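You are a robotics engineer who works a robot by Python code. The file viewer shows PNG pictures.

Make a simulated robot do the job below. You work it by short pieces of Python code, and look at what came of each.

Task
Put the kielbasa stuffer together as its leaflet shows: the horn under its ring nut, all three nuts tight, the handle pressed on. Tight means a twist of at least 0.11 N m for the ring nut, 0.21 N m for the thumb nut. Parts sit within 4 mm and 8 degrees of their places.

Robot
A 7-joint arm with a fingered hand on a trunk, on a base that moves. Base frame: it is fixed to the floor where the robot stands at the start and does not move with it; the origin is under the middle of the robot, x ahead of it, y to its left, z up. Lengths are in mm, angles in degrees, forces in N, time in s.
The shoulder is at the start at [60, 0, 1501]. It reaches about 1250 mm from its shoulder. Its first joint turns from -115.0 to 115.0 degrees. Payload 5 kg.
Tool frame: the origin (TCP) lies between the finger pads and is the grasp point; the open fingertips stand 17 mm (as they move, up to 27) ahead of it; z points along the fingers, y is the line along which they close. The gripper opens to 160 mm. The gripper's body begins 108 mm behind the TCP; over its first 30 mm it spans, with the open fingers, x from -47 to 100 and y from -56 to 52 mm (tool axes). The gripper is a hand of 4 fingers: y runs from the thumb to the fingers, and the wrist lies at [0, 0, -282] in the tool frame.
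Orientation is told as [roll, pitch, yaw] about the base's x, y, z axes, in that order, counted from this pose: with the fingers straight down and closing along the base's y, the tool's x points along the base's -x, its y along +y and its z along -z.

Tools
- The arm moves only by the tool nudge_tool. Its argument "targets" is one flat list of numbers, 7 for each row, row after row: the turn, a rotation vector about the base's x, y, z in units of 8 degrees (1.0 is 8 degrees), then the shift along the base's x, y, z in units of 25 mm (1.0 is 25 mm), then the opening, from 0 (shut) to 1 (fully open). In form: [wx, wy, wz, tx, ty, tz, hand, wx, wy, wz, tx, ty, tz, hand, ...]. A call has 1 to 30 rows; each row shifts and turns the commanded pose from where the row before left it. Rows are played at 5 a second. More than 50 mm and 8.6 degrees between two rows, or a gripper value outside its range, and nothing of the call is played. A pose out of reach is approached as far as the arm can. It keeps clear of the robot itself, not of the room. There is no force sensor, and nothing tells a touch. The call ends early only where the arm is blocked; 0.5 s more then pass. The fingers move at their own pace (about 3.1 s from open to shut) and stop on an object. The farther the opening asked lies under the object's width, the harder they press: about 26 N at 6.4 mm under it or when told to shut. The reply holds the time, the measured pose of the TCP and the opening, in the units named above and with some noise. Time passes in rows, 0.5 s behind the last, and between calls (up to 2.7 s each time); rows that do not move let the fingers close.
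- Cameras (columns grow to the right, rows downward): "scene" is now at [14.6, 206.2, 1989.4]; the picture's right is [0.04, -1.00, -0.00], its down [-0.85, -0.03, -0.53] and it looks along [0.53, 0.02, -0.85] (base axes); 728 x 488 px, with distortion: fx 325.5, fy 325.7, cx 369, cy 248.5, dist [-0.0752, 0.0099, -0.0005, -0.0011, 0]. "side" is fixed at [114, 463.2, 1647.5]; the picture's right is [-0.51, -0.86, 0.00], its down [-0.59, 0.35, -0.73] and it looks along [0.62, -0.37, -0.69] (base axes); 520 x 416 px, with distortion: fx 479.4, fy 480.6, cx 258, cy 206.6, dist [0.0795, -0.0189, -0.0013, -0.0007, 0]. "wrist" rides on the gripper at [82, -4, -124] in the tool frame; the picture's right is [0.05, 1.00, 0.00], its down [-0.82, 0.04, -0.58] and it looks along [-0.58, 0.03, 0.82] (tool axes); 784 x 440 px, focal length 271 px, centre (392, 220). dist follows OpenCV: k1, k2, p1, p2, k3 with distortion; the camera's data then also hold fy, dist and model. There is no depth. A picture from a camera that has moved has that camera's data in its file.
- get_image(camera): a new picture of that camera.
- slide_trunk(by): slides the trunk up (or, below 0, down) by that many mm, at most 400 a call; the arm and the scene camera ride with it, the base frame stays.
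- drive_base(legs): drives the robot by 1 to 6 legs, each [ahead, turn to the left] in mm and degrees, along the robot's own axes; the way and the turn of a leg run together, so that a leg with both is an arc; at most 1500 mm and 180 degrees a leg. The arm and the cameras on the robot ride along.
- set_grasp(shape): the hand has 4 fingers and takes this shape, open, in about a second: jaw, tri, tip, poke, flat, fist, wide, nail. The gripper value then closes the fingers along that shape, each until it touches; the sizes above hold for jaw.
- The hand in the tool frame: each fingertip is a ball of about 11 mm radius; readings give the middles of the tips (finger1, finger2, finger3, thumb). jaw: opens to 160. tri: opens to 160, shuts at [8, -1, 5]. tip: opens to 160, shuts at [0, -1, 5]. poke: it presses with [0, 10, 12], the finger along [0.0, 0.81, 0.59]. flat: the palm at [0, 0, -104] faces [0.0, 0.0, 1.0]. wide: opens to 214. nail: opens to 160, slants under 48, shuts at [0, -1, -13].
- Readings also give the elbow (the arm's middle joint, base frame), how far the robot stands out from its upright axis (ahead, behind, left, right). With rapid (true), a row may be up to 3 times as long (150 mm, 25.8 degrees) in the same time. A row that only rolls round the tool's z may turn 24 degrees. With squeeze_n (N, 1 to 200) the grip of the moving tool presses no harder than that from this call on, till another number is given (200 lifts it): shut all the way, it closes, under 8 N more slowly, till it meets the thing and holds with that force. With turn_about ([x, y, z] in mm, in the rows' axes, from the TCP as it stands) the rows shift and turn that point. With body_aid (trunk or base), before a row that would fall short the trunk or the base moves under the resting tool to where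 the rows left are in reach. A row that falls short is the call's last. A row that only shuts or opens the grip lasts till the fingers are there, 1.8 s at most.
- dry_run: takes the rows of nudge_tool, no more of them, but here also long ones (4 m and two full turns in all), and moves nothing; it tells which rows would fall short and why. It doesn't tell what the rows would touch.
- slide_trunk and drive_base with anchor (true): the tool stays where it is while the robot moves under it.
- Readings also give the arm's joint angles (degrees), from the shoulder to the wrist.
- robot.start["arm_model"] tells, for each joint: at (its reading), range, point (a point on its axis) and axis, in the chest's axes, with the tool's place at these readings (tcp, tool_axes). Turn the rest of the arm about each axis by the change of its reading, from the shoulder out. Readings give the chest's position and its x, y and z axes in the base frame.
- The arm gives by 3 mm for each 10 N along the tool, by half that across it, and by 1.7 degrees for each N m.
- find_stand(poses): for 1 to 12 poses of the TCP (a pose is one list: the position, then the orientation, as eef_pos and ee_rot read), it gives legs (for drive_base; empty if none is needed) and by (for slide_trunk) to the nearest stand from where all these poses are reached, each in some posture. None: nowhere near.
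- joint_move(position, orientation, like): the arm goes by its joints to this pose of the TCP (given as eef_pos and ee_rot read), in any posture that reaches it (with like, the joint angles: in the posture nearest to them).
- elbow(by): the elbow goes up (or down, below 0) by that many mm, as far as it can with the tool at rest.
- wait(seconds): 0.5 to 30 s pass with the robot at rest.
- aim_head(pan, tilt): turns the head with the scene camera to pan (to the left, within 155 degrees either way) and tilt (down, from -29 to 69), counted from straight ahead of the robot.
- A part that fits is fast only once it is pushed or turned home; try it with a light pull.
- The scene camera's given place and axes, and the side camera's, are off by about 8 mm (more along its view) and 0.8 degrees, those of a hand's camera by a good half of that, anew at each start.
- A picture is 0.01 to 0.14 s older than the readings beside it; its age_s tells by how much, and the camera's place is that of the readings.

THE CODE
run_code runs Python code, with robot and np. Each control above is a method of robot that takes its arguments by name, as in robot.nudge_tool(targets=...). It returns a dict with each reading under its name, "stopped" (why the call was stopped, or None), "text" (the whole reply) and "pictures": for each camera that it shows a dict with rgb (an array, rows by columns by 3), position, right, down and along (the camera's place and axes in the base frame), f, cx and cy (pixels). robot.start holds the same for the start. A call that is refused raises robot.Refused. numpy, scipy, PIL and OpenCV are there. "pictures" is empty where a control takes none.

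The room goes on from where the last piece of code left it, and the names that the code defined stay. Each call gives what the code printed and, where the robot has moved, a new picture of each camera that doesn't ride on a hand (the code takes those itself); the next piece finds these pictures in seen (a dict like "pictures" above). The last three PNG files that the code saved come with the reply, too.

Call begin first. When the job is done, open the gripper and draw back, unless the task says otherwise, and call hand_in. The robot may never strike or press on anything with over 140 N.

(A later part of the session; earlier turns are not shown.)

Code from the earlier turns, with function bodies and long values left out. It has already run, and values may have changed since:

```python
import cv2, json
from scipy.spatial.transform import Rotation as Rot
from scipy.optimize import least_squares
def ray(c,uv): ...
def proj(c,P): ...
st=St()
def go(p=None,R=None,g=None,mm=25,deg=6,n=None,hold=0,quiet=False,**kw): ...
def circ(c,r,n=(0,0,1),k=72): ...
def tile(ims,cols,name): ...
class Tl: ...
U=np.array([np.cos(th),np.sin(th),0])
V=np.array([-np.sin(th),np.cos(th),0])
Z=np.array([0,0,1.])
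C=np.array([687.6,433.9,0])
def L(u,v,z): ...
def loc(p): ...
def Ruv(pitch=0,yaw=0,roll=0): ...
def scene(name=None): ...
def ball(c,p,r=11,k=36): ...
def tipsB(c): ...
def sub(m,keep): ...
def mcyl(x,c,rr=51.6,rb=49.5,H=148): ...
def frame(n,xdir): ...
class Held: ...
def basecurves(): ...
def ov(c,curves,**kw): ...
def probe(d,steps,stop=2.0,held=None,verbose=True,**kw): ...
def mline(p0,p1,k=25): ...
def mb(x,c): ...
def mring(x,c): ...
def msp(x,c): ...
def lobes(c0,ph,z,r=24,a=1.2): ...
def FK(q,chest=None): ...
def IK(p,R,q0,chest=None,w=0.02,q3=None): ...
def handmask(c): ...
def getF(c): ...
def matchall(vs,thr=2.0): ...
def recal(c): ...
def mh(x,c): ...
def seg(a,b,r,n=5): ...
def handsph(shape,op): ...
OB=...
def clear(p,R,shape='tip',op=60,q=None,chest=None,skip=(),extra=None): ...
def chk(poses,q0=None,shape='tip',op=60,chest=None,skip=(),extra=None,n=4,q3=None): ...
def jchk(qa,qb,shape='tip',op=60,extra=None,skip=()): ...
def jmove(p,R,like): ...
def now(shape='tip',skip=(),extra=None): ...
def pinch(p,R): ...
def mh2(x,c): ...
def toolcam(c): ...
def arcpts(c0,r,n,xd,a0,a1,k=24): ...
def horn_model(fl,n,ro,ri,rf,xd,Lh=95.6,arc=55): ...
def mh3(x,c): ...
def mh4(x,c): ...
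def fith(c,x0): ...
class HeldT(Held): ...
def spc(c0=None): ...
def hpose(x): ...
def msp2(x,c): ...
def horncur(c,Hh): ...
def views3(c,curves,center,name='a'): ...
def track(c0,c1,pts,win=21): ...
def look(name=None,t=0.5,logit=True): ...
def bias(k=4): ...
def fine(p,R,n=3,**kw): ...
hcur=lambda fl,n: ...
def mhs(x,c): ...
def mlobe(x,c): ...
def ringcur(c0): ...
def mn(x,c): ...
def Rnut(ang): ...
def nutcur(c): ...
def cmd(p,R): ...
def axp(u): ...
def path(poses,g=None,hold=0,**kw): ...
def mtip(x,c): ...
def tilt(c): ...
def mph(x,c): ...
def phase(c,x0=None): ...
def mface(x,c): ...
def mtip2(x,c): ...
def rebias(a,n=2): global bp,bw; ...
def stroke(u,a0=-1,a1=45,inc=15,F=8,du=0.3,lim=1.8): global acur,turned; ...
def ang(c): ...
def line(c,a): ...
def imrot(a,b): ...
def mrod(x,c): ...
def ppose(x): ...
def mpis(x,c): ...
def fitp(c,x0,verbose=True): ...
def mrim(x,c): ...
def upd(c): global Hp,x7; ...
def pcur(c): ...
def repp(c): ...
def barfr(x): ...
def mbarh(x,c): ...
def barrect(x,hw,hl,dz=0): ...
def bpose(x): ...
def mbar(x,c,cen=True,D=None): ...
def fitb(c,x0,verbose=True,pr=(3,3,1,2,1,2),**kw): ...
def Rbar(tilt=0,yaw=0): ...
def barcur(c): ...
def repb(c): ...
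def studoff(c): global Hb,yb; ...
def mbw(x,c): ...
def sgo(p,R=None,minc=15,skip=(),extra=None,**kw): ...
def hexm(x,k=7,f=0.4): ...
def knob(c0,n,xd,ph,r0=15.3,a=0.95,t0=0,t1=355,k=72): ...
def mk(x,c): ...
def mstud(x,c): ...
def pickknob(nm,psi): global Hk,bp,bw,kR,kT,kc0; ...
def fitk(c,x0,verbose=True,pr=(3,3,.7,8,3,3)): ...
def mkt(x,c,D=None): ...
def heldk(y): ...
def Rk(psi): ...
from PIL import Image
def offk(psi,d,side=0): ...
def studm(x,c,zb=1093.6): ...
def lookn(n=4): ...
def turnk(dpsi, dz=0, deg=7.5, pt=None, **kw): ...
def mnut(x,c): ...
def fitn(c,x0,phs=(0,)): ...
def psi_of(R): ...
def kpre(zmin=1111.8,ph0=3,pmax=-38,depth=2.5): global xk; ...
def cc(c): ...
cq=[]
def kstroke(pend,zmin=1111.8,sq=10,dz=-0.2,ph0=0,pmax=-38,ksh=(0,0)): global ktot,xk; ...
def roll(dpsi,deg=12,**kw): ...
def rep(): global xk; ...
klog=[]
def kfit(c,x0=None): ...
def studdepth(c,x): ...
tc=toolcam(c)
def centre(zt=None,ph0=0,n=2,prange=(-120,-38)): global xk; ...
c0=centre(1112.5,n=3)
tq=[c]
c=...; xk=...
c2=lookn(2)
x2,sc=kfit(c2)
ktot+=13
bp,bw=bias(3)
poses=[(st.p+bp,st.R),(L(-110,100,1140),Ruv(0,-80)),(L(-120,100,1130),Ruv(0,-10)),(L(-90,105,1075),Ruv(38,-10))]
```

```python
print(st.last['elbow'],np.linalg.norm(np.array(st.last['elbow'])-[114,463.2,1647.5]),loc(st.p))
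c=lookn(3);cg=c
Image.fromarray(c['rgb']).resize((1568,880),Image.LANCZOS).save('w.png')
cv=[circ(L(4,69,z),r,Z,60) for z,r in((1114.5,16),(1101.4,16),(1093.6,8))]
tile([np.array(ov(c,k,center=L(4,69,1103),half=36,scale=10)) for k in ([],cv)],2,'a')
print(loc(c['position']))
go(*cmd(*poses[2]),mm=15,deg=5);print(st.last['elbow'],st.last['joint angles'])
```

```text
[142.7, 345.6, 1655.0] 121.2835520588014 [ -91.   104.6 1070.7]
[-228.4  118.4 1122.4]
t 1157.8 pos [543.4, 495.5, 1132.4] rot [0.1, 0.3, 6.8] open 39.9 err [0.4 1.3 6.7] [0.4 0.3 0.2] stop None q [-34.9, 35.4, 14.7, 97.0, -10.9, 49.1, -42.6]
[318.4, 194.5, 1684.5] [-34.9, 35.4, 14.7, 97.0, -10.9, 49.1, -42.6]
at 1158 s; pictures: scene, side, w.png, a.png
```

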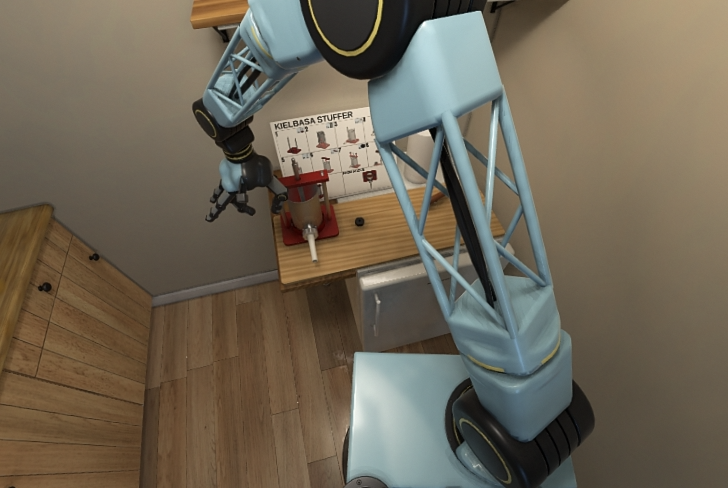

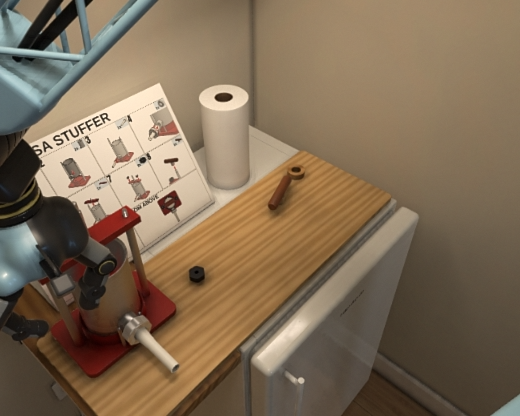

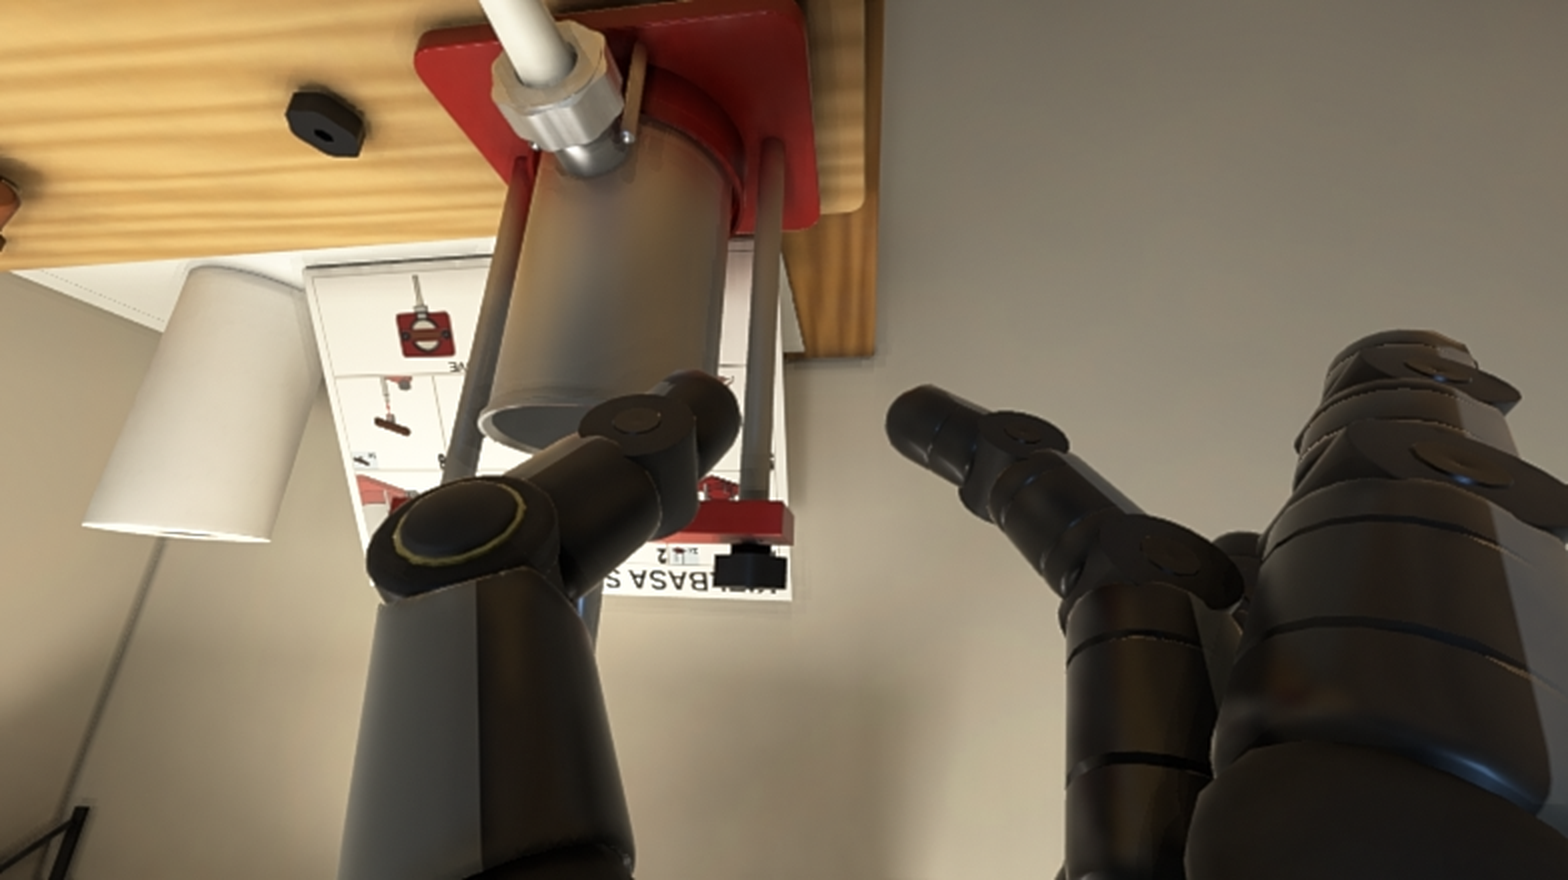

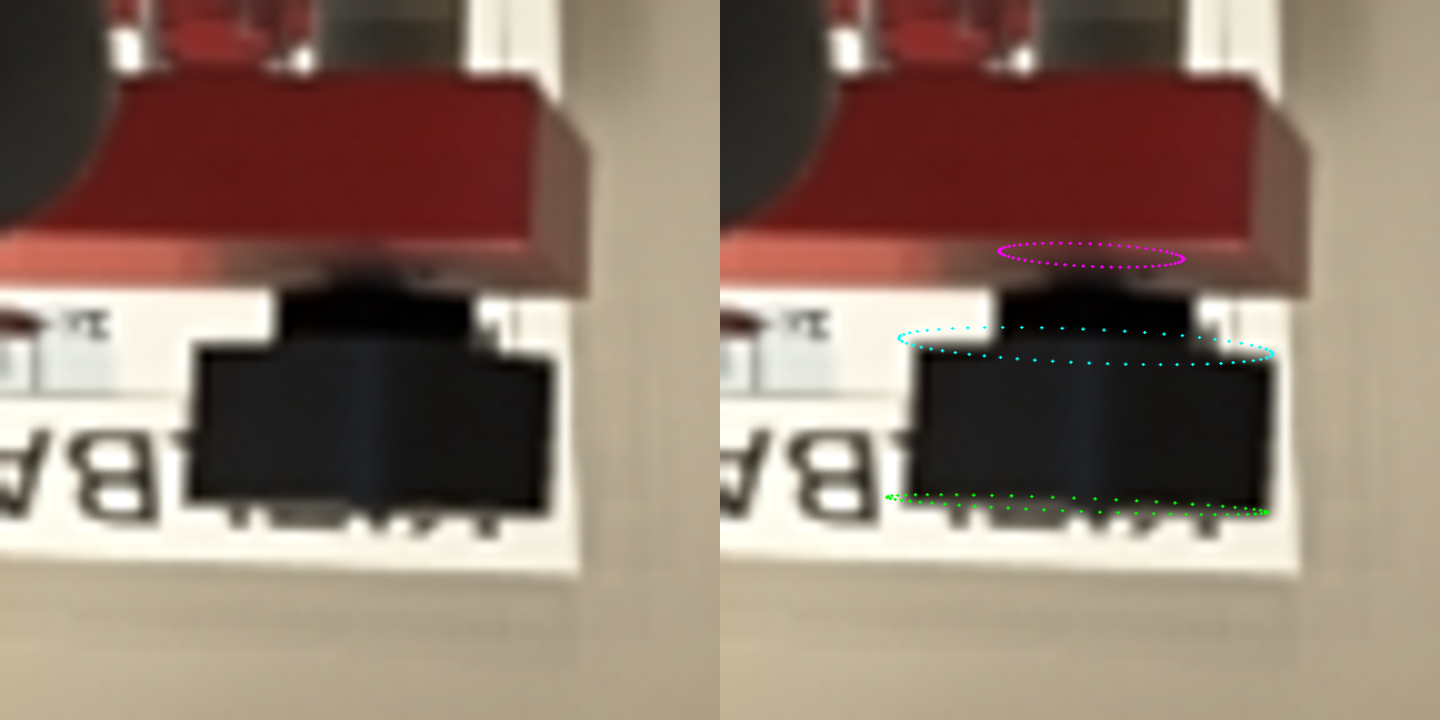

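```python
r=robot.set_grasp(shape='tri');st.last=r;st.g=1.0;print(r['fingertips'],r['opening'])
ims=[]
for g in(0.3,0.19,0.1):
    go(g=g,n=1,hold=3 if g==0.3 else 1,quiet=True,squeeze_n=10);c=look();print(g,c['open'],c['tips'].tolist());ims.append(c['rgb'][100:340,230:590])
tile([cv2.resize(i,None,fx=1.6,fy=1.6) for i in ims],3,'a')
```

```text
[[31.0, 90.0, 6.6], [-0.2, 88.1, 7.4], [-29.8, 125.1, -14.7], [-0.6, -88.3, 6.1]] 158.8
0.3 48.5 [[29.2, 33.6, 5.8], [0.0, 35.2, 6.0], [-30.1, 123.6, -13.7], [0.5, -36.9, 3.1]]
0.19 30.5 [[30.2, 26.2, 5.7], [0.5, 26.3, 5.7], [-29.2, 123.1, -14.2], [0.4, -28.3, 3.7]]
0.1 15.9 [[30.0, 18.0, 5.3], [0.4, 18.4, 6.1], [-30.2, 125.0, -14.9], [0.8, -19.9, 3.8]]
at 1166 s; pictures: scene, side, a.png
```

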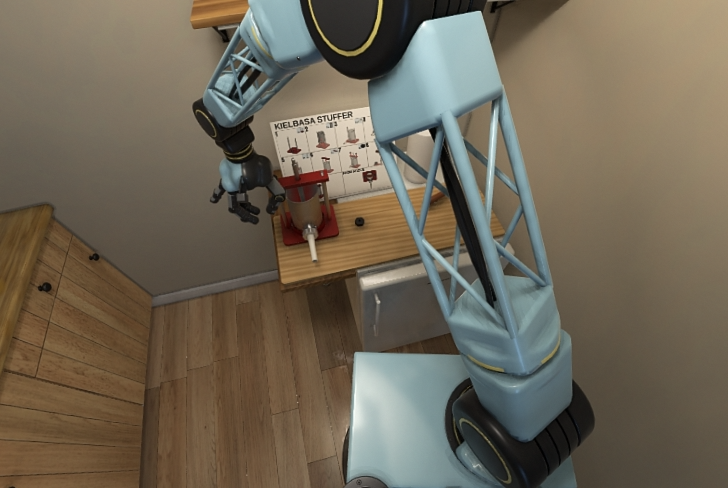

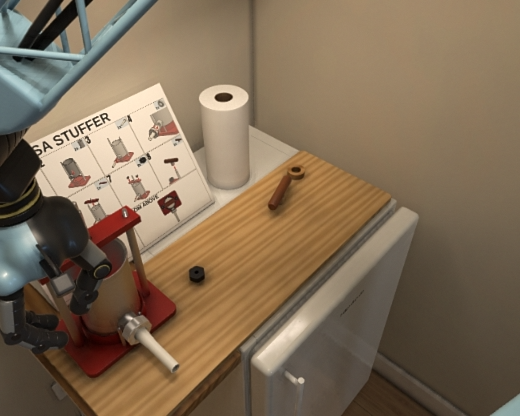

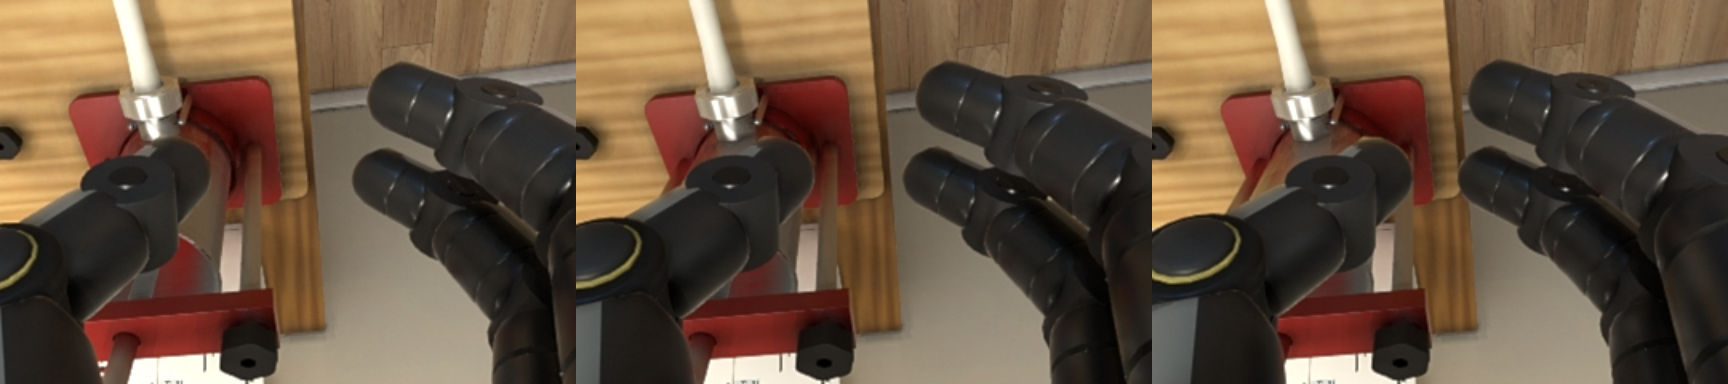

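```python
r=robot.set_grasp(shape='tip');st.last=r;st.g=1.0
go(g=0.265,n=1,hold=3,quiet=True,squeeze_n=30);c=lookn(2);bp,bw=c['bp'],c['bw'];print(c['open'],bp,bw)
OB['postL']=((4,69,868),(4,69,1115),16)
for p,R in[(L(-100,95,1138),Ruv(0,-55)),(L(4,69,1138),Ruv(0,-55))]: sgo(*cmd(p,R),minc=8,skip=('postL',),mm=20)
c=lookn(2);bp,bw=c['bp'],c['bw'];go(*cmd(L(4,69,1122),Ruv(0,-55)),mm=6,quiet=True);c=lookn(2);bp,bw=c['bp'],c['bw']
xk=np.array([0,0,7.5,0]);xk,sc=kfit(c);print(xk,sc,loc(c['tcp']+c['R']@xk[:3]));assert sc<0.3
off=c['R']@xk[:3];off[2]=0;go(st.p+off,quiet=True);go(st.p-Z*(c['tcp'][2]-1114),mm=4,quiet=True);xk[:3]=[0,0,-0.5]
def kstroke2(pend=-116,pmax=-40,zt=1113.4,op=27.3,ph0=5,step=23,deg=6):
    global xk,ktot
    c=lookn(2);xk,sc=kfit(c);assert sc<0.33,(sc,xk);ps=psi_of(c['R']);x0=xk.copy()
    top=c['tcp']+c['R']@xk[:3];dep=studdepth(c,xk)
    dp=xk[3]-ph0;dp+=60*np.floor((pmax+6-(ps+dp))/60);dp=min(dp,pmax-ps)
    off=c['R']@xk[:3];off[2]=(zt-c['tcp'][2]);assert np.linalg.norm(off)<6,off
    go(st.p+off*0.75,Rot.from_rotvec(Z*dp,degrees=True).as_matrix()@st.R,quiet=True,mm=5,deg=8);ps+=dp;ph=(xk[3]-dp+25)%60-25;xk=np.r_[0,0,xk[2]+off[2]*.75,ph]
    go(g=op/160,n=1,hold=1,quiet=True,squeeze_n=30);lags=[];adv=0;ok=True;tot=max(pend-ps,-72);n=max(1,int(round(-tot/step)))
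    for i in range(n):
        roll(tot/n,deg);c2=look();x2,sc=kfit(c2);l=(x2[3]-xk[3]+15)%60-15;lags.append(round(l));adv+=-tot/n-l;xk=x2;ps+=tot/n
        if sc>0.33 or np.hypot(*x2[:2])>2.8 or sum(lags)+ph>24: ok=False;break
    go(g=0.26,n=1,hold=1,quiet=True);ktot+=adv;klog.append((c,c2))
    with np.printoptions(precision=1):print('top',loc(top),'dep %.1f'%dep,'x',x0[:3],'ph %.0f'%ph,'end psi %.0f'%ps,xk,'op',c2['open'],'lags',lags,'adv %.0f tot %.0f'%(adv,ktot),ok)
    back=xk[3]-ph0;back+=60*np.floor((pmax+6-(ps+back))/60);back=min(back,pmax-ps)
    roll(back,12);xk=np.r_[xk[:3],(xk[3]-back+25)%60-25]
    return ok,adv
klog=[];bad=0
for i in range(6):
    ok,adv=kstroke2();bad=0 if ok else bad+1
    if bad>=2: break
tile([np.array(ov(toolcam(k[1]),[],crop=(330,150,480,270),scale=3)) for k in klog],3,'a')
```

```text
43.2 [0.3 1.4 6.5] [0.4 0.3 0.2]
[-100.1   94.3 1137.1] [-41.9, 35.8, 3.7, 94.2, -3.3, 50.3, -4.4] elbow [-432.1  -91.5 1678.8] [(59, 'bar'), (85, 'shelf'), (98, 'rod')]
[   3.3   67.8 1136.7] [-37.1, 44.2, 3.8, 78.4, -3.5, 57.7, -10.0] elbow [-369.2  -98.6 1631.8] [(10, 'shelf'), (27, 'bar'), (34, 'rod')]
[  0.3  -1.    7.6 -19.6] 0.18721996694442347 [   3.2   69.9 1114.8]
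top [   3.6   70.2 1114.8] dep 5.6 x [ 0.2 -0.6 -0.6] ph 5 end psi -116 [ 0.1  0.2  0.1 12.4] op 28.7 lags [4, 4] adv 29 tot 849 True
top [   3.8   70.5 1114.2] dep 5.7 x [0.2 0.5 0.3] ph 5 end psi -93 [-1.1  0.4 -1.5 27.7] op 28.9 lags [13, 10] adv 22 tot 871 False
top [   3.3   69.9 1114.3] dep 5.2 x [-1.5 -0.1 -1.7] ph 5 end psi -116 [ 0.4 -0.5  0.9 23.5] op 27.1 lags [9, 10] adv 27 tot 899 True
top [   3.7   70.1 1113.7] dep 5.0 x [0.4 0.5 0.8] ph 8 end psi -112 [ 0.4 -0.1  0.4  7.1] op 28.1 lags [-1, 0, 0] adv 73 tot 971 True
top [   3.1   69.5 1112.8] dep 5.1 x [ 0.4  0.3 -0.4] ph 5 end psi -116 [-0.6 -0.8  1.  21.9] op 27.1 lags [4, 12, 1] adv 50 tot 1021 True
top [   3.5   70.4 1113.9] dep 5.0 x [-1.  -0.2  1.6] ph 6 end psi -112 [ -0.7   0.   -1.5 -24.2] op 27.3 lags [11, 5, 13] adv 42 tot 1064 False
at 1248 s; pictures: scene, side, a.png
```

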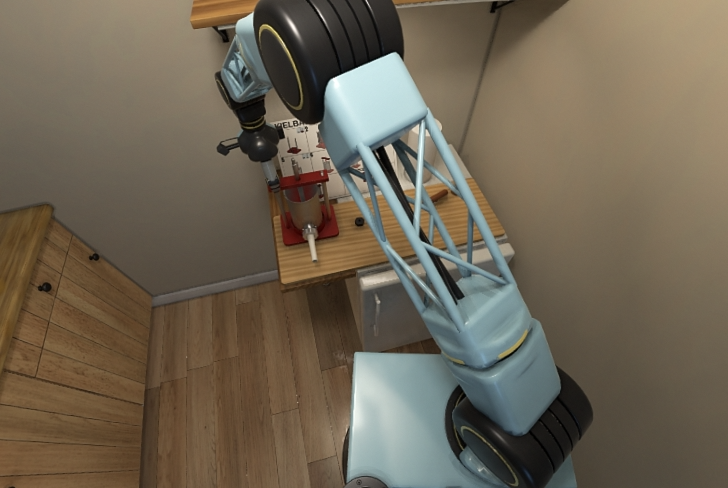

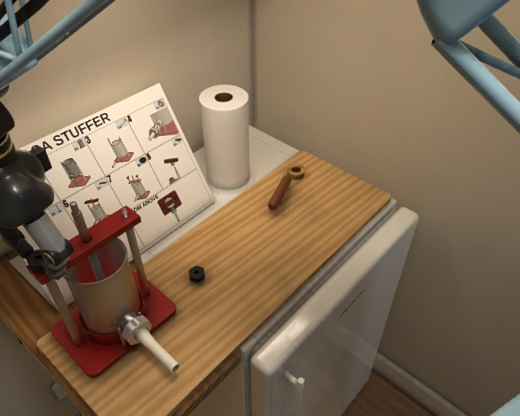

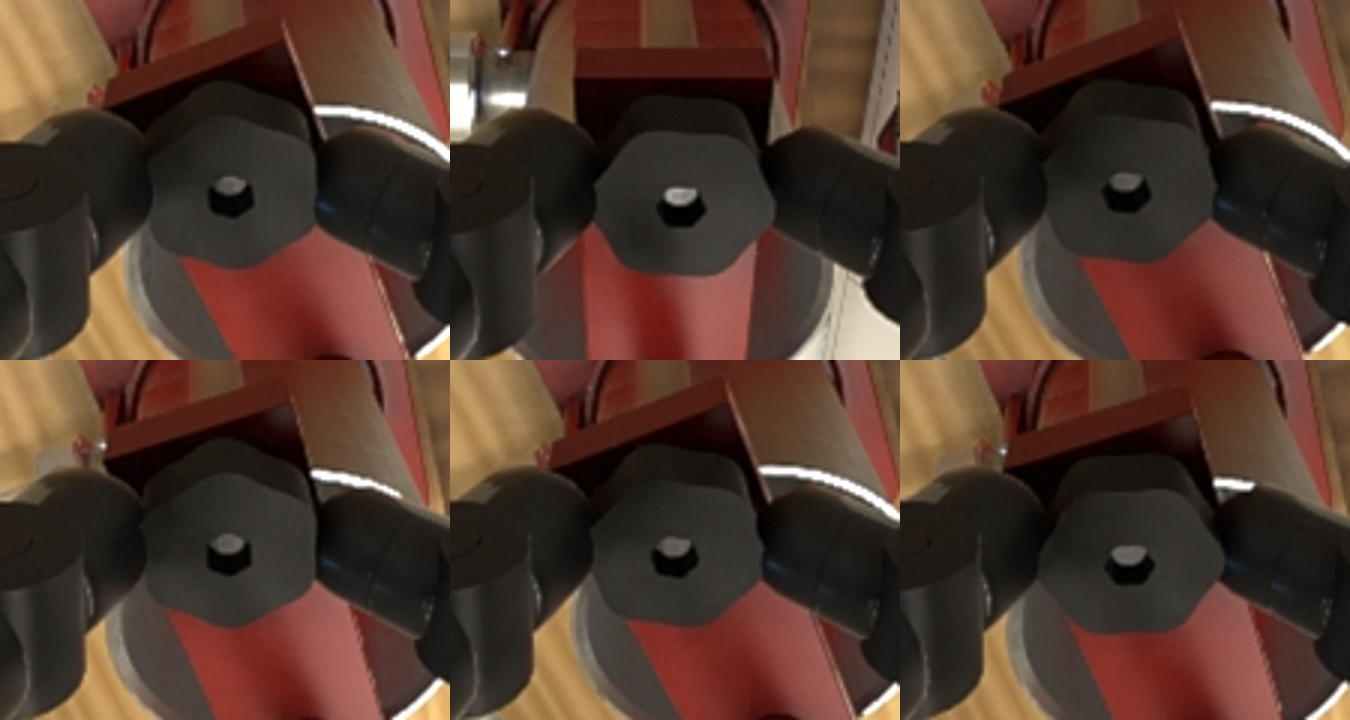

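```python
klog=[];bad=0
for i in range(12):
    ok,adv=kstroke2(op=26.5,ph0=2,deg=4);bad=0 if adv>10 else bad+1
    if bad>=1: break
tile([np.array(ov(toolcam(k[1]),[],crop=(330,150,480,270),scale=2.5)) for k in klog],4,'a')
```

```text
top [   3.1   69.8 1114. ] dep 4.8 x [ 0.3 -0.3 -1. ] ph 2 end psi -116 [-0.4 -0.  -0.6  5.1] op 28.4 lags [2, 1] adv 34 tot 1098 True
top [   3.5   70.5 1113.7] dep 4.6 x [-0.3  0.2 -0.9] ph 2 end psi -116 [-0.5 -0.6  0.1  2.5] op 27.5 lags [0, 1, 0] adv 63 tot 1161 True
top [   4.1   70.  1112.8] dep 4.5 x [ 0.7 -0.3 -0.3] ph 2 end psi -116 [-0.3  0.1  0.5  6.6] op 27.7 lags [2, 2, 1] adv 56 tot 1216 True
top [   3.8   69.3 1112.3] dep 4.3 x [ 0.  -0.3  0.9] ph 2 end psi -116 [-0.9  0.2  1.3 16.2] op 28.3 lags [1, 2, 11] adv 51 tot 1267 True
top [   3.7   70.8 1112.1] dep 4.2 x [ 0.5 -0.2  1.3] ph 2 end psi -113 [-0.5  0.4  1.3  2.3] op 27.5 lags [0, -1, 1] adv 72 tot 1339 True
top [   3.5   69.3 1111.7] dep 3.3 x [-0.2 -0.4  1.3] ph 2 end psi -116 [ 0.   0.3  1.7 18.1] op 26.9 lags [1, 6, 8] adv 47 tot 1386 True
top [   4.3   68.9 1111.6] dep 3.9 x [0.3 0.1 1.8] ph 3 end psi -88 [ -0.6   0.4   1.7 -21.4] op 28.5 lags [21, 15] adv 12 tot 1398 False
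top [   2.8   70.1 1112.3] dep 3.3 x [0.3 1.1 2.5] ph 2 end psi -94 [-0.3 -0.2  1.1 32.6] op 26.4 lags [17, 13] adv 13 tot 1410 False
top [   3.9   69.7 1112.7] dep 3.6 x [-0.7 -0.4  0.5] ph 2 end psi -116 [-0.2 -0.1  1.3 -9.2] op 27.0 lags [22, 27] adv 4 tot 1414 False
at 1357 s; pictures: scene, side, a.png
```

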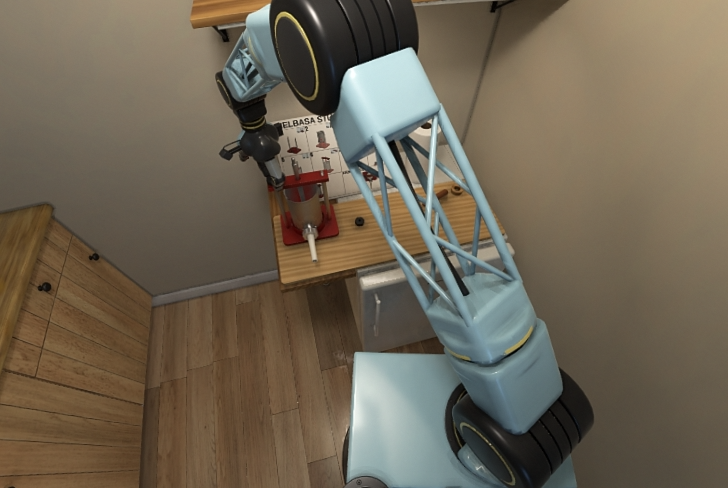

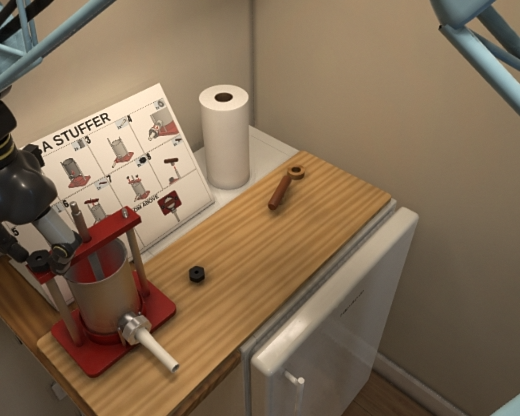

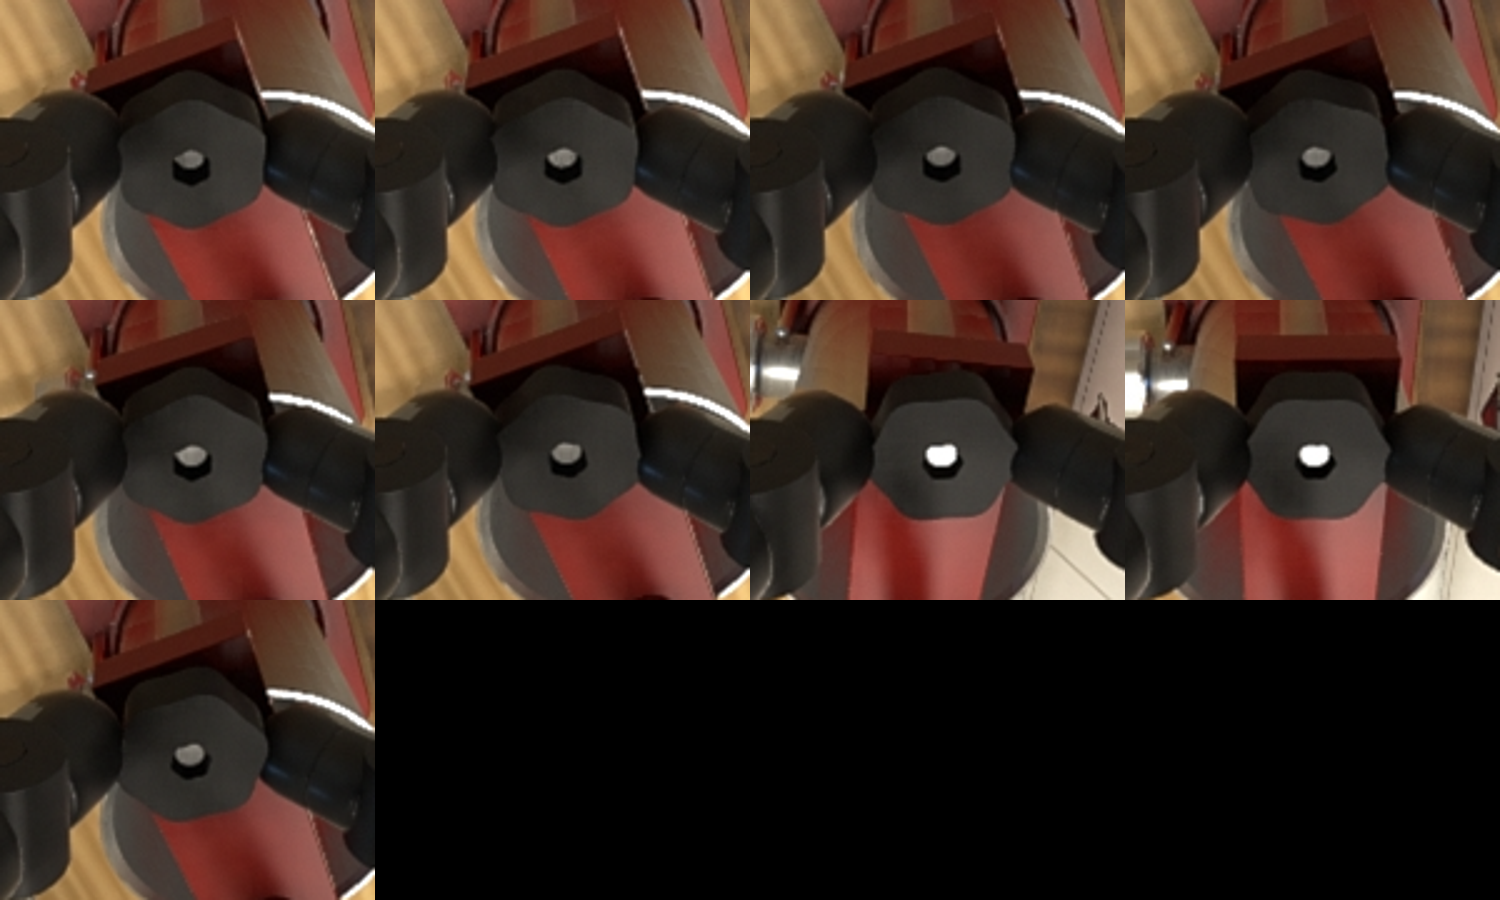

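```python
def imrot2(a,b,show=False):
    ga=cv2.cvtColor(a['rgb'],cv2.COLOR_RGB2GRAY);m=np.zeros_like(ga);m[5:140,5:-5]=255;m[140:185,5:300]=255;m[140:185,470:570]=255;m[185:430,5:170]=255
    pts=cv2.goodFeaturesToTrack(ga,400,0.004,7,mask=m).reshape(-1,2);d=track(a,b,pts,21)
    da=np.array([ray(a,p)[1] for p in pts]);db=np.array([ray(a,p)[1] for p in pts+d]);o_=a['position'];dz=np.minimum(da[:,2],-0.05)
    Xb=o_+da*((867-o_[2])/dz)[:,None];u=(Xb-C)@U;v=(Xb-C)@V
    onb=(u>-200)&(u<330)&(v>-660)&(v<135);stf=(u>-230)&(u<110)&(np.abs(v)<30)|(np.abs(u)<90)&(np.abs(v)<110)
    dist=np.where(onb,(867-o_[2])/dz,np.minimum(-o_[2]/dz,1500));X=o_+da*dist[:,None];k=~stf&(da[:,2]<-0.2);X=X[k];db=db[k]
    def f(x):
        Y=Rot.from_rotvec(x[:3],degrees=True).inv().apply(X-(o_+x[3:]));return ((Y/np.linalg.norm(Y,axis=1,keepdims=True)-db)*271).ravel()
    s=least_squares(f,np.zeros(6),loss='cauchy',f_scale=0.1)
    return np.round([s.x[:3]@U,s.x[:3]@V,s.x[2]],3).tolist(),s.x[3:].round(2).tolist(),len(X),round(float(np.median(np.abs(s.fun))),3)
def tighten(op=24,n=5,step=3,zt=1111,prange=(-120,-38)):
    global xk
    c0=centre(zt,ph0=-2,n=3,prange=prange);w0=psi_of(c0['R'])+xk[3];print('start',xk,loc(c0['tcp']),'psi %.1f lobe %.1f'%(psi_of(c0['R']),w0))
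    go(g=op/160,n=1,hold=2,quiet=True,squeeze_n=40);c=lookn(2);xk,sc=kfit(c);print(' grip',xk,c['open'],c['bw'])
    for i in range(n):
        roll(-step,1.5);c=lookn(2);xk,sc=kfit(c)
        with np.printoptions(precision=2):print(' ',round(psi_of(c['R']),2),xk,'lobe %.1f'%(psi_of(c['R'])+xk[3]),c['open'],c['bp']-c0['bp'],c['bw'])
        if np.hypot(*xk[:2])>2.5 or xk[3]>17: break
    go(g=0.25,n=1,hold=1,quiet=True);c2=lookn(2);xk,sc=kfit(c2);print(' open',xk,'lobe %.1f'%(psi_of(c2['R'])+xk[3]),c2['bw']);print(' spring-back',imrot2(c,c2))
    return c,c2
ta,tb=tighten(n=6)
tile([ta['rgb'],tb['rgb']],2,'a')
```

```text
start [ 0.4 -0.2 -0.5 -2.1] [   4.2   69.9 1112. ] psi -63.2 lobe -65.3
 grip [ 0.4 -0.5 -0.7 -1.7] 28.2 [ 0.9 -0.6  0.3]
  -66.16 [-0.23 -0.15 -0.74  0.72] lobe -65.4 28.2 [-0.94  0.01  0.02] [ 0.93 -0.51  0.37]
  -69.49 [ 1.06  0.11 -0.98  3.51] lobe -66.0 26.5 [ 0.37 -1.52 -1.99] [ 0.75 -0.63  0.04]
  -72.27 [ 1.3   0.35 -1.15  5.79] lobe -66.5 26.8 [ 0.24 -1.33 -1.1 ] [ 0.65 -0.65  0.26]
  -75.34 [ 0.98  0.5  -1.18  9.  ] lobe -66.3 26.8 [-0.46 -1.08 -1.36] [ 0.64 -0.43  0.19]
  -78.08 [ 0.31  0.26 -1.43 11.62] lobe -66.5 27.1 [ 0.04 -0.41 -1.5 ] [ 0.54 -0.61  0.45]
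  -81.24 [ 0.08  0.3  -0.89 14.36] lobe -66.9 26.5 [-0.13 -0.55  0.  ] [ 0.53 -0.25  0.29]
 open [-0.4  0.3 -0.  14.4] lobe -66.9 [ 0.5 -0.2  0.3]
 spring-back ([0.039, 0.052, -0.021], [-0.22, 0.44, 1.26], 343, 0.041)
at 1378 s; pictures: scene, side, a.png
```

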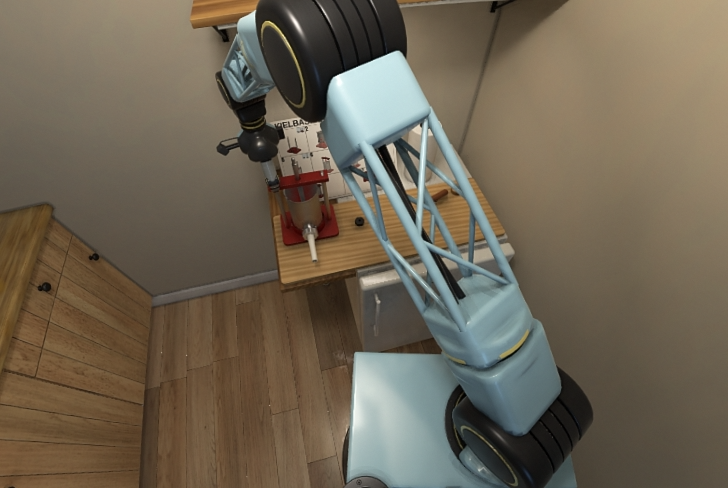

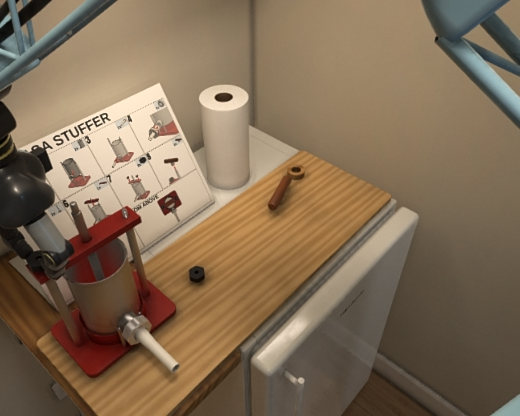

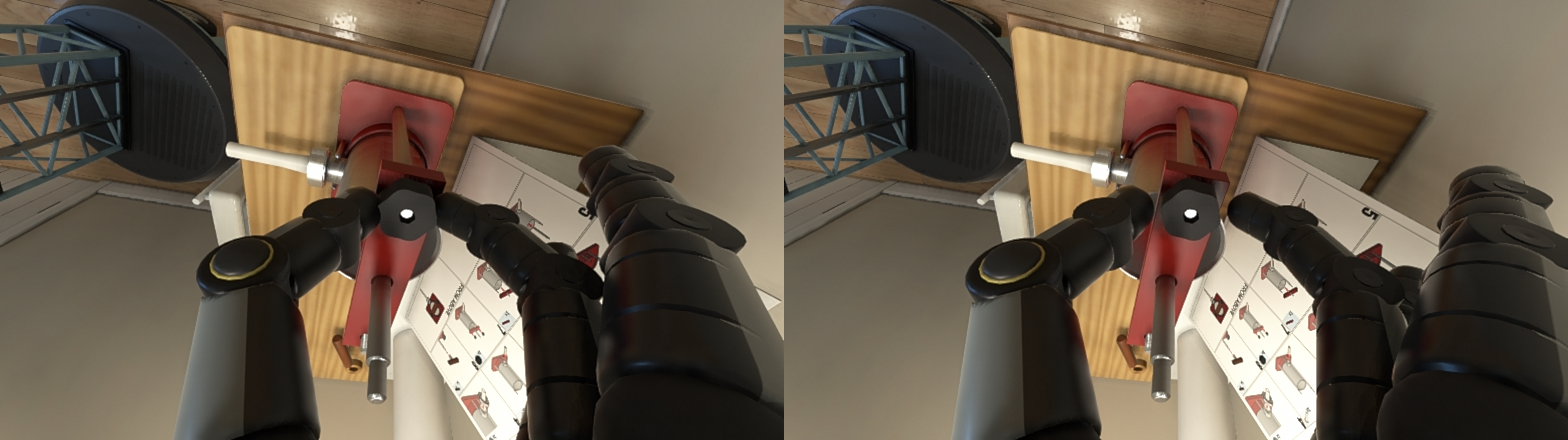

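```python
c0=lookn(2);bw=c0['bw'];go(st.p,Rot.from_rotvec(-bw*[1,1,0],degrees=True).as_matrix()@st.R,quiet=True)
c0=centre(1113.5,ph0=14,n=3);print(xk,loc(c0['tcp']),psi_of(c0['R']),c0['bw'])
go(g=24/160,n=1,hold=2,quiet=True,squeeze_n=40);c1=lookn(2);xk,sc=kfit(c1);print('grip',xk,c1['open'],c1['tips'][[1,3]].tolist(),imrot2(c0,c1))
for i in range(3):
    go(st.p-Z*2,n=1,quiet=True);ca=look(t=0);cb=look(t=1.0);xa,_=kfit(ca);xb,_=kfit(cb)
    print(2*(i+1),xa,xb,imrot2(c1,ca)[:2],imrot2(c1,cb)[:2],cb['open'])
    if xb[2]<xk[2]-3: break
go(g=0.25,n=1,hold=1,quiet=True) if False else None
go(st.p+Z*2*(i+1),n=2,quiet=True);c=look();print(kfit(c),imrot2(c1,c)[:2])
go(g=0.25,n=1,hold=1,quiet=True);c=look();print(kfit(c),imrot2(c1,c)[:2])
```

```text
[-0.1 -0.1  1.  13.5] [   4.1   69.9 1113.7] -80.38208635620705 [ 0.4 -0.4  0.3]
grip [-0.2 -0.5  0.9 13.9] 26.2 [[-0.3, 21.8, 6.2], [-0.7, -25.6, 4.6]] ([0.016, -0.047, -0.066], [0.44, 0.25, -0.64], 334, 0.029)
2 [-0.2 -0.6  0.8 13.9] [-0.2 -0.7  0.6 14.1] ([0.024, -0.058, 0.003], [-0.04, -0.06, 0.01]) ([0.034, -0.072, -0.003], [0.09, 0.03, -0.06]) 26.2
4 [-0.1 -0.8  0.4 14. ] [-0.1 -0.5  0.1 13.9] ([0.074, -0.129, 0.016], [0.05, -0.1, -0.15]) ([0.13, -0.228, -0.008], [-0.29, -0.32, -0.48]) 27.2
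6 [-0.2 -0.7  0.1 14.5] [-0.2 -0.9 -0.3 14.3] ([0.161, -0.379, -0.052], [-0.44, -0.43, -0.79]) ([0.149, -0.398, -0.061], [-0.32, -0.31, -1.04]) 28.0
(array([-0.1, -0.5,  0.6, 13.8]), np.float64(0.17702395498066326)) ([0.051, -0.129, -0.023], [-0.13, -0.17, -0.36])
(array([-0.3, -0.7,  0.1, 14.3]), np.float64(0.19640192372433857)) ([-0.013, 0.041, 0.07], [0.01, 0.1, -0.46])
at 1393 s; pictures: scene, side
```

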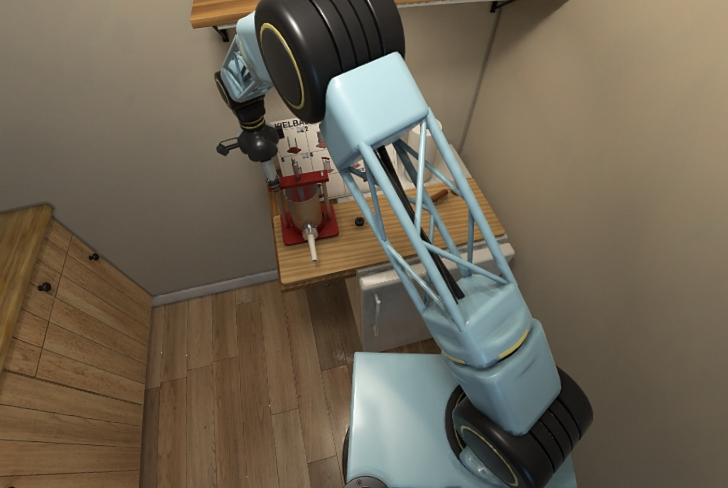

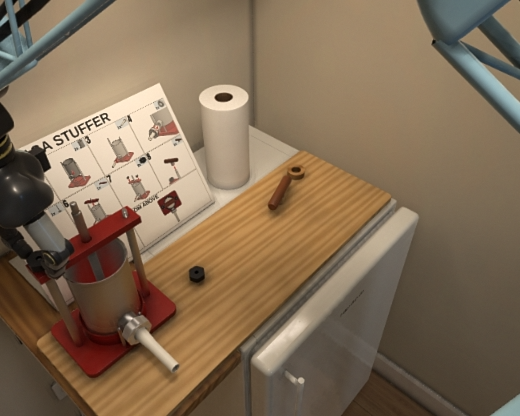

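```python
def transient(grip,ang=8,deg=2,op=24):
    if grip: go(g=op/160,n=1,hold=2,quiet=True,squeeze_n=40)
    r=roll(-ang,deg);t0=r['clock'];cs_=[]
    for k in range(3):
        raw=robot.get_image(camera='wrist');p=raw['pictures']['wrist'];c=cc(p);cs_.append((c,raw.get('clock'),p.get('age_s')))
    c1=look(t=0.5)
    if grip: go(g=0.25,n=1,hold=1,quiet=True)
    c2=look(t=1.0)
    print('grip' if grip else 'free',[(None if t is None else round(t-t0,2),a,imrot2(c,c2)[0][2]) for c,t,a in cs_],'after .5s',imrot2(c1,c2)[0][2])
    x,sc=kfit(c2);print(x,'lobe %.1f'%(psi_of(c2['R'])+x[3]));return c2
c0=centre(1111.5,ph0=-8,n=3);print(xk,psi_of(c0['R']),psi_of(c0['R'])+xk[3])
transient(False);c0=centre(1111.5,ph0=0,n=2)
c=transient(True,ang=12,deg=2)
```

```text
[-0.1 -0.4 -0.2 -7.9] -58.383709276466924 -66.26443354723804
free [(None, 0.086, -0.376), (None, 0.086, -0.377), (None, 0.086, -0.378)] after .5s 0.012
[-1.  -0.5 -0.1 -0. ] lobe -66.1
grip [(None, 0.079, -0.014), (None, 0.079, -0.013), (None, 0.079, -0.012)] after .5s 0.001
[-0.4  0.2 -0.8 12. ] lobe -66.3
at 1413 s; pictures: scene, side
```

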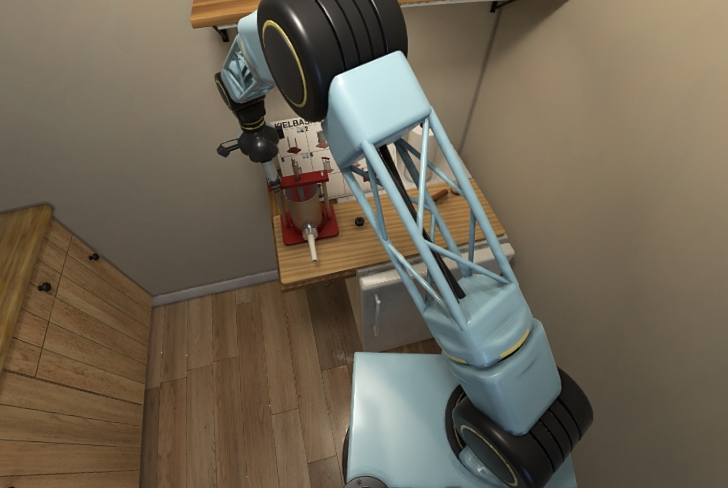

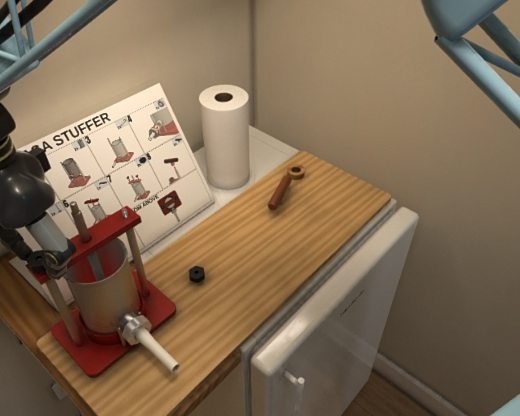

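```python
def series(n,ang,deg):
    ca=look(t=0.5);x0,_=kfit(ca);out=[]
    for i in range(n):
        t0=st.last['clock'];r=roll(-ang,deg);dt=r['clock']-t0;ci=look(t=0);cf=look(t=0.5);xi,_=kfit(ci);xf,_=kfit(cf)
        print(' dt %.2f'%dt,'step imm %.3f'%imrot2(ca,ci)[0][2],'then %.3f'%imrot2(ci,cf)[0][2],'phase %.2f %.2f'%(xi[3]-x0[3],xf[3]-x0[3]),xf[:3],r['joint angles']);ca=cf
c0=centre(1111.5,ph0=-5,n=2);print('free');series(4,1.5,1.5)
go(g=24/160,n=1,hold=2,quiet=True,squeeze_n=40);print('grip');series(7,1.5,1.5)
ca=look();go(g=0.25,n=1,hold=1,quiet=True);cb=look();print(imrot2(ca,cb));xk,_=kfit(cb);print(xk,psi_of(cb['R'])+xk[3])
```

```text
free
 dt 0.50 step imm -1.088 then -0.350 phase 1.19 1.50 [ 0.6  0.4 -1. ] [-38.4, 45.3, 1.7, 79.7, -1.9, 54.6, -3.1]
 dt 0.40 step imm -1.038 then -0.399 phase 2.40 2.96 [ 0.4  0.  -1.3] [-38.6, 45.4, 1.4, 79.6, -1.6, 54.6, -1.8]
 dt 0.40 step imm -1.127 then -0.335 phase 4.21 4.77 [ 0.3 -0.3 -0.6] [-38.8, 45.4, 1.0, 79.5, -1.3, 54.7, -0.5]
 dt 0.50 step imm -0.854 then -0.593 phase 5.62 5.97 [ 0.8 -0.3 -1.4] [-39.0, 45.4, 0.7, 79.4, -1.0, 54.7, 0.8]
grip
 dt 0.70 step imm -1.560 then 0.097 phase 1.93 1.73 [ 1.1 -0.1 -1.4] [-39.3, 45.1, 0.3, 80.2, -0.7, 53.8, 2.3]
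 dt 0.60 step imm -1.168 then -0.245 phase 2.49 2.88 [ 1.3 -0.  -1.4] [-39.6, 45.2, -0.2, 79.9, -0.6, 54.1, 3.6]
 dt 0.50 step imm -1.455 then 0.001 phase 4.52 4.23 [ 1.4 -0.3 -1.5] [-39.7, 45.2, -0.4, 79.9, -0.2, 54.0, 4.8]
 dt 0.50 step imm -1.021 then -0.453 phase 5.02 5.39 [ 1.8 -0.3 -1.6] [-39.7, 45.4, -0.6, 79.5, 0.3, 54.6, 5.9]
 dt 0.40 step imm -0.962 then -0.482 phase 6.31 7.01 [ 1.5 -0.3 -1.7] [-40.0, 45.3, -1.0, 79.7, 0.5, 54.4, 7.2]
 dt 0.50 step imm -1.006 then -0.479 phase 7.74 8.08 [ 0.9 -0.4 -1.8] [-40.3, 45.3, -1.4, 79.7, 0.8, 54.3, 8.6]
 dt 0.40 step imm -1.350 then -0.104 phase 9.71 9.88 [ 0.7 -0.4 -2. ] [-40.5, 45.3, -1.8, 79.8, 1.0, 54.2, 10.0]
([0.008, 0.001, -0.02], [0.2, 0.14, -0.31], 278, 0.023)
[ 0.5 -0.6 -2.  11.4] -66.6824639314835
at 1432 s; pictures: scene, side
```

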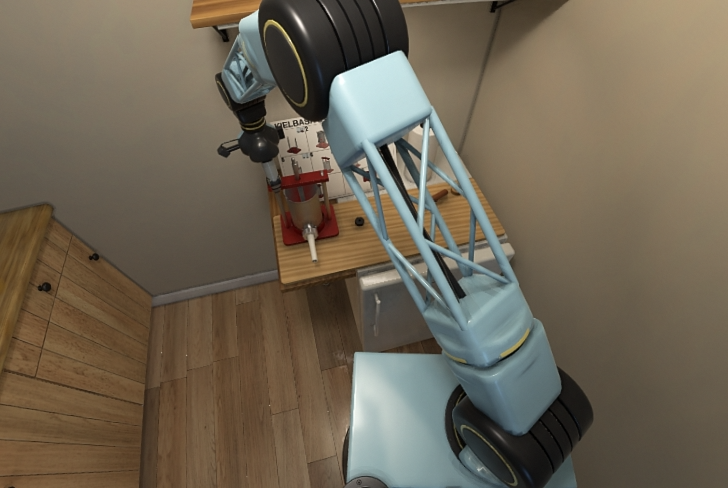

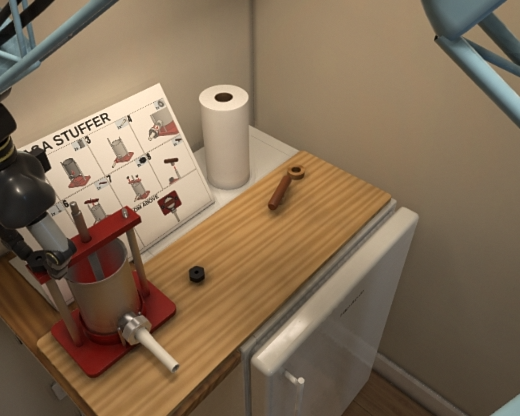

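```python
c0=centre(1111.5,ph0=0,n=3);print(xk,psi_of(c0['R']))
go(g=24/160,n=1,hold=2,quiet=True,squeeze_n=40);c1=lookn(2);x1,_=kfit(c1);print('grip',x1,c1['open'],c1['tips'][[1,3]].tolist());cgr=c1
p0=st.p.copy()
for d in([0,0,1.5],[0,0,3],[0,0,4.5],[0,0,0],[1,0,0],[2,0,0],[0,0,0],[-2,0,0],[0,0,0]):
    go(p0+st.R[:,0]*d[0]+Z*d[2],n=1,quiet=True);c=look(t=0.7);x,_=kfit(c);rr=imrot2(c1,c);t=np.array(rr[1])
    with np.printoptions(precision=2):print(d,'nut in hand',x-x1,'hand moved x %.2f y %.2f up %.2f'%(t@st.R[:,0],t@st.R[:,1],t[2]),rr[0],c['open'])
go(g=0.25,n=1,hold=1,quiet=True);go(st.p+Z*22,mm=8,quiet=True);fr=[]
for op in(34,29,24):
    go(g=op/160,n=1,hold=2,quiet=True);c=lookn(2);fr.append(c);print(op,c['open'],c['tips'][[1,3]].tolist(),'discs vs grip px',track(cgr,c,np.array([[328.,211],[497,214],[237,258]]),15).round(2).tolist())
go(g=0.25,n=1,hold=1,quiet=True)
tile([cv2.resize(k['rgb'][165:275,300:520],None,fx=4,fy=4,interpolation=cv2.INTER_CUBIC) for k in [cgr]+fr],2,'a')
```

```text
[-0.  -0.5 -0.3  1. ] -67.06837275860097
grip [ 0.2 -0.2 -0.7  1.4] 27.8 [[-0.3, 25.3, 6.4], [-0.3, -25.5, 3.9]]
[0, 0, 1.5] nut in hand [ 0.07 -0.08  0.32 -0.55] hand moved x -0.33 y 0.38 up 0.81 [0.038, 0.323, 0.249] 27.7
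[0, 0, 3] nut in hand [ 0.15 -0.35  0.98 -0.7 ] hand moved x -0.41 y 0.73 up 1.48 [-0.019, 0.375, 0.273] 26.7
[0, 0, 4.5] nut in hand [ 0.07  0.25  2.72 -0.73] hand moved x -0.58 y 0.26 up 3.45 [0.016, 0.545, 0.458] 25.4
[0, 0, 0] nut in hand [ 0.06  0.35  1.36 -0.78] hand moved x -0.50 y -0.03 up 1.97 [0.042, 0.457, 0.448] 27.3
[1, 0, 0] nut in hand [-0.08  0.23  1.38 -0.6 ] hand moved x -0.30 y 0.18 up 2.03 [0.008, 0.49, 0.443] 27.3
[2, 0, 0] nut in hand [-0.27  0.34  1.43 -0.77] hand moved x -0.15 y 0.10 up 1.76 [-0.001, 0.456, 0.417] 27.3
[0, 0, 0] nut in hand [ 0.09  0.49  1.42 -0.75] hand moved x -0.58 y -0.22 up 1.98 [0.063, 0.438, 0.455] 27.3
[-2, 0, 0] nut in hand [ 0.43  0.42  1.25 -0.64] hand moved x -0.99 y -0.10 up 2.18 [0.078, 0.493, 0.484] 27.3
[0, 0, 0] nut in hand [ 0.23  0.51  1.31 -0.78] hand moved x -0.82 y -0.08 up 1.99 [0.053, 0.485, 0.436] 27.3
34 34.7 [[-0.3, 26.8, 6.0], [-0.2, -29.8, 4.4]] discs vs grip px [[-7.03000020980835, 0.03999999910593033], [4.710000038146973, 0.699999988079071], [-10.470000267028809, 3.1600000858306885]]
29 28.1 [[-0.1, 24.5, 6.0], [-0.3, -27.1, 4.0]] discs vs grip px [[-1.2699999809265137, -0.1599999964237213], [-0.5799999833106995, -0.05000000074505806], [-5.449999809265137, -1.159999966621399]]
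24 25.1 [[-0.2, 21.5, 5.8], [0.0, -25.4, 4.2]] discs vs grip px [[1.5800000429153442, 0.23999999463558197], [-5.46999979019165, -0.3799999952316284], [-4.21999979019165, 0.9399999976158142]]
at 1459 s; pictures: scene, side, a.png
```

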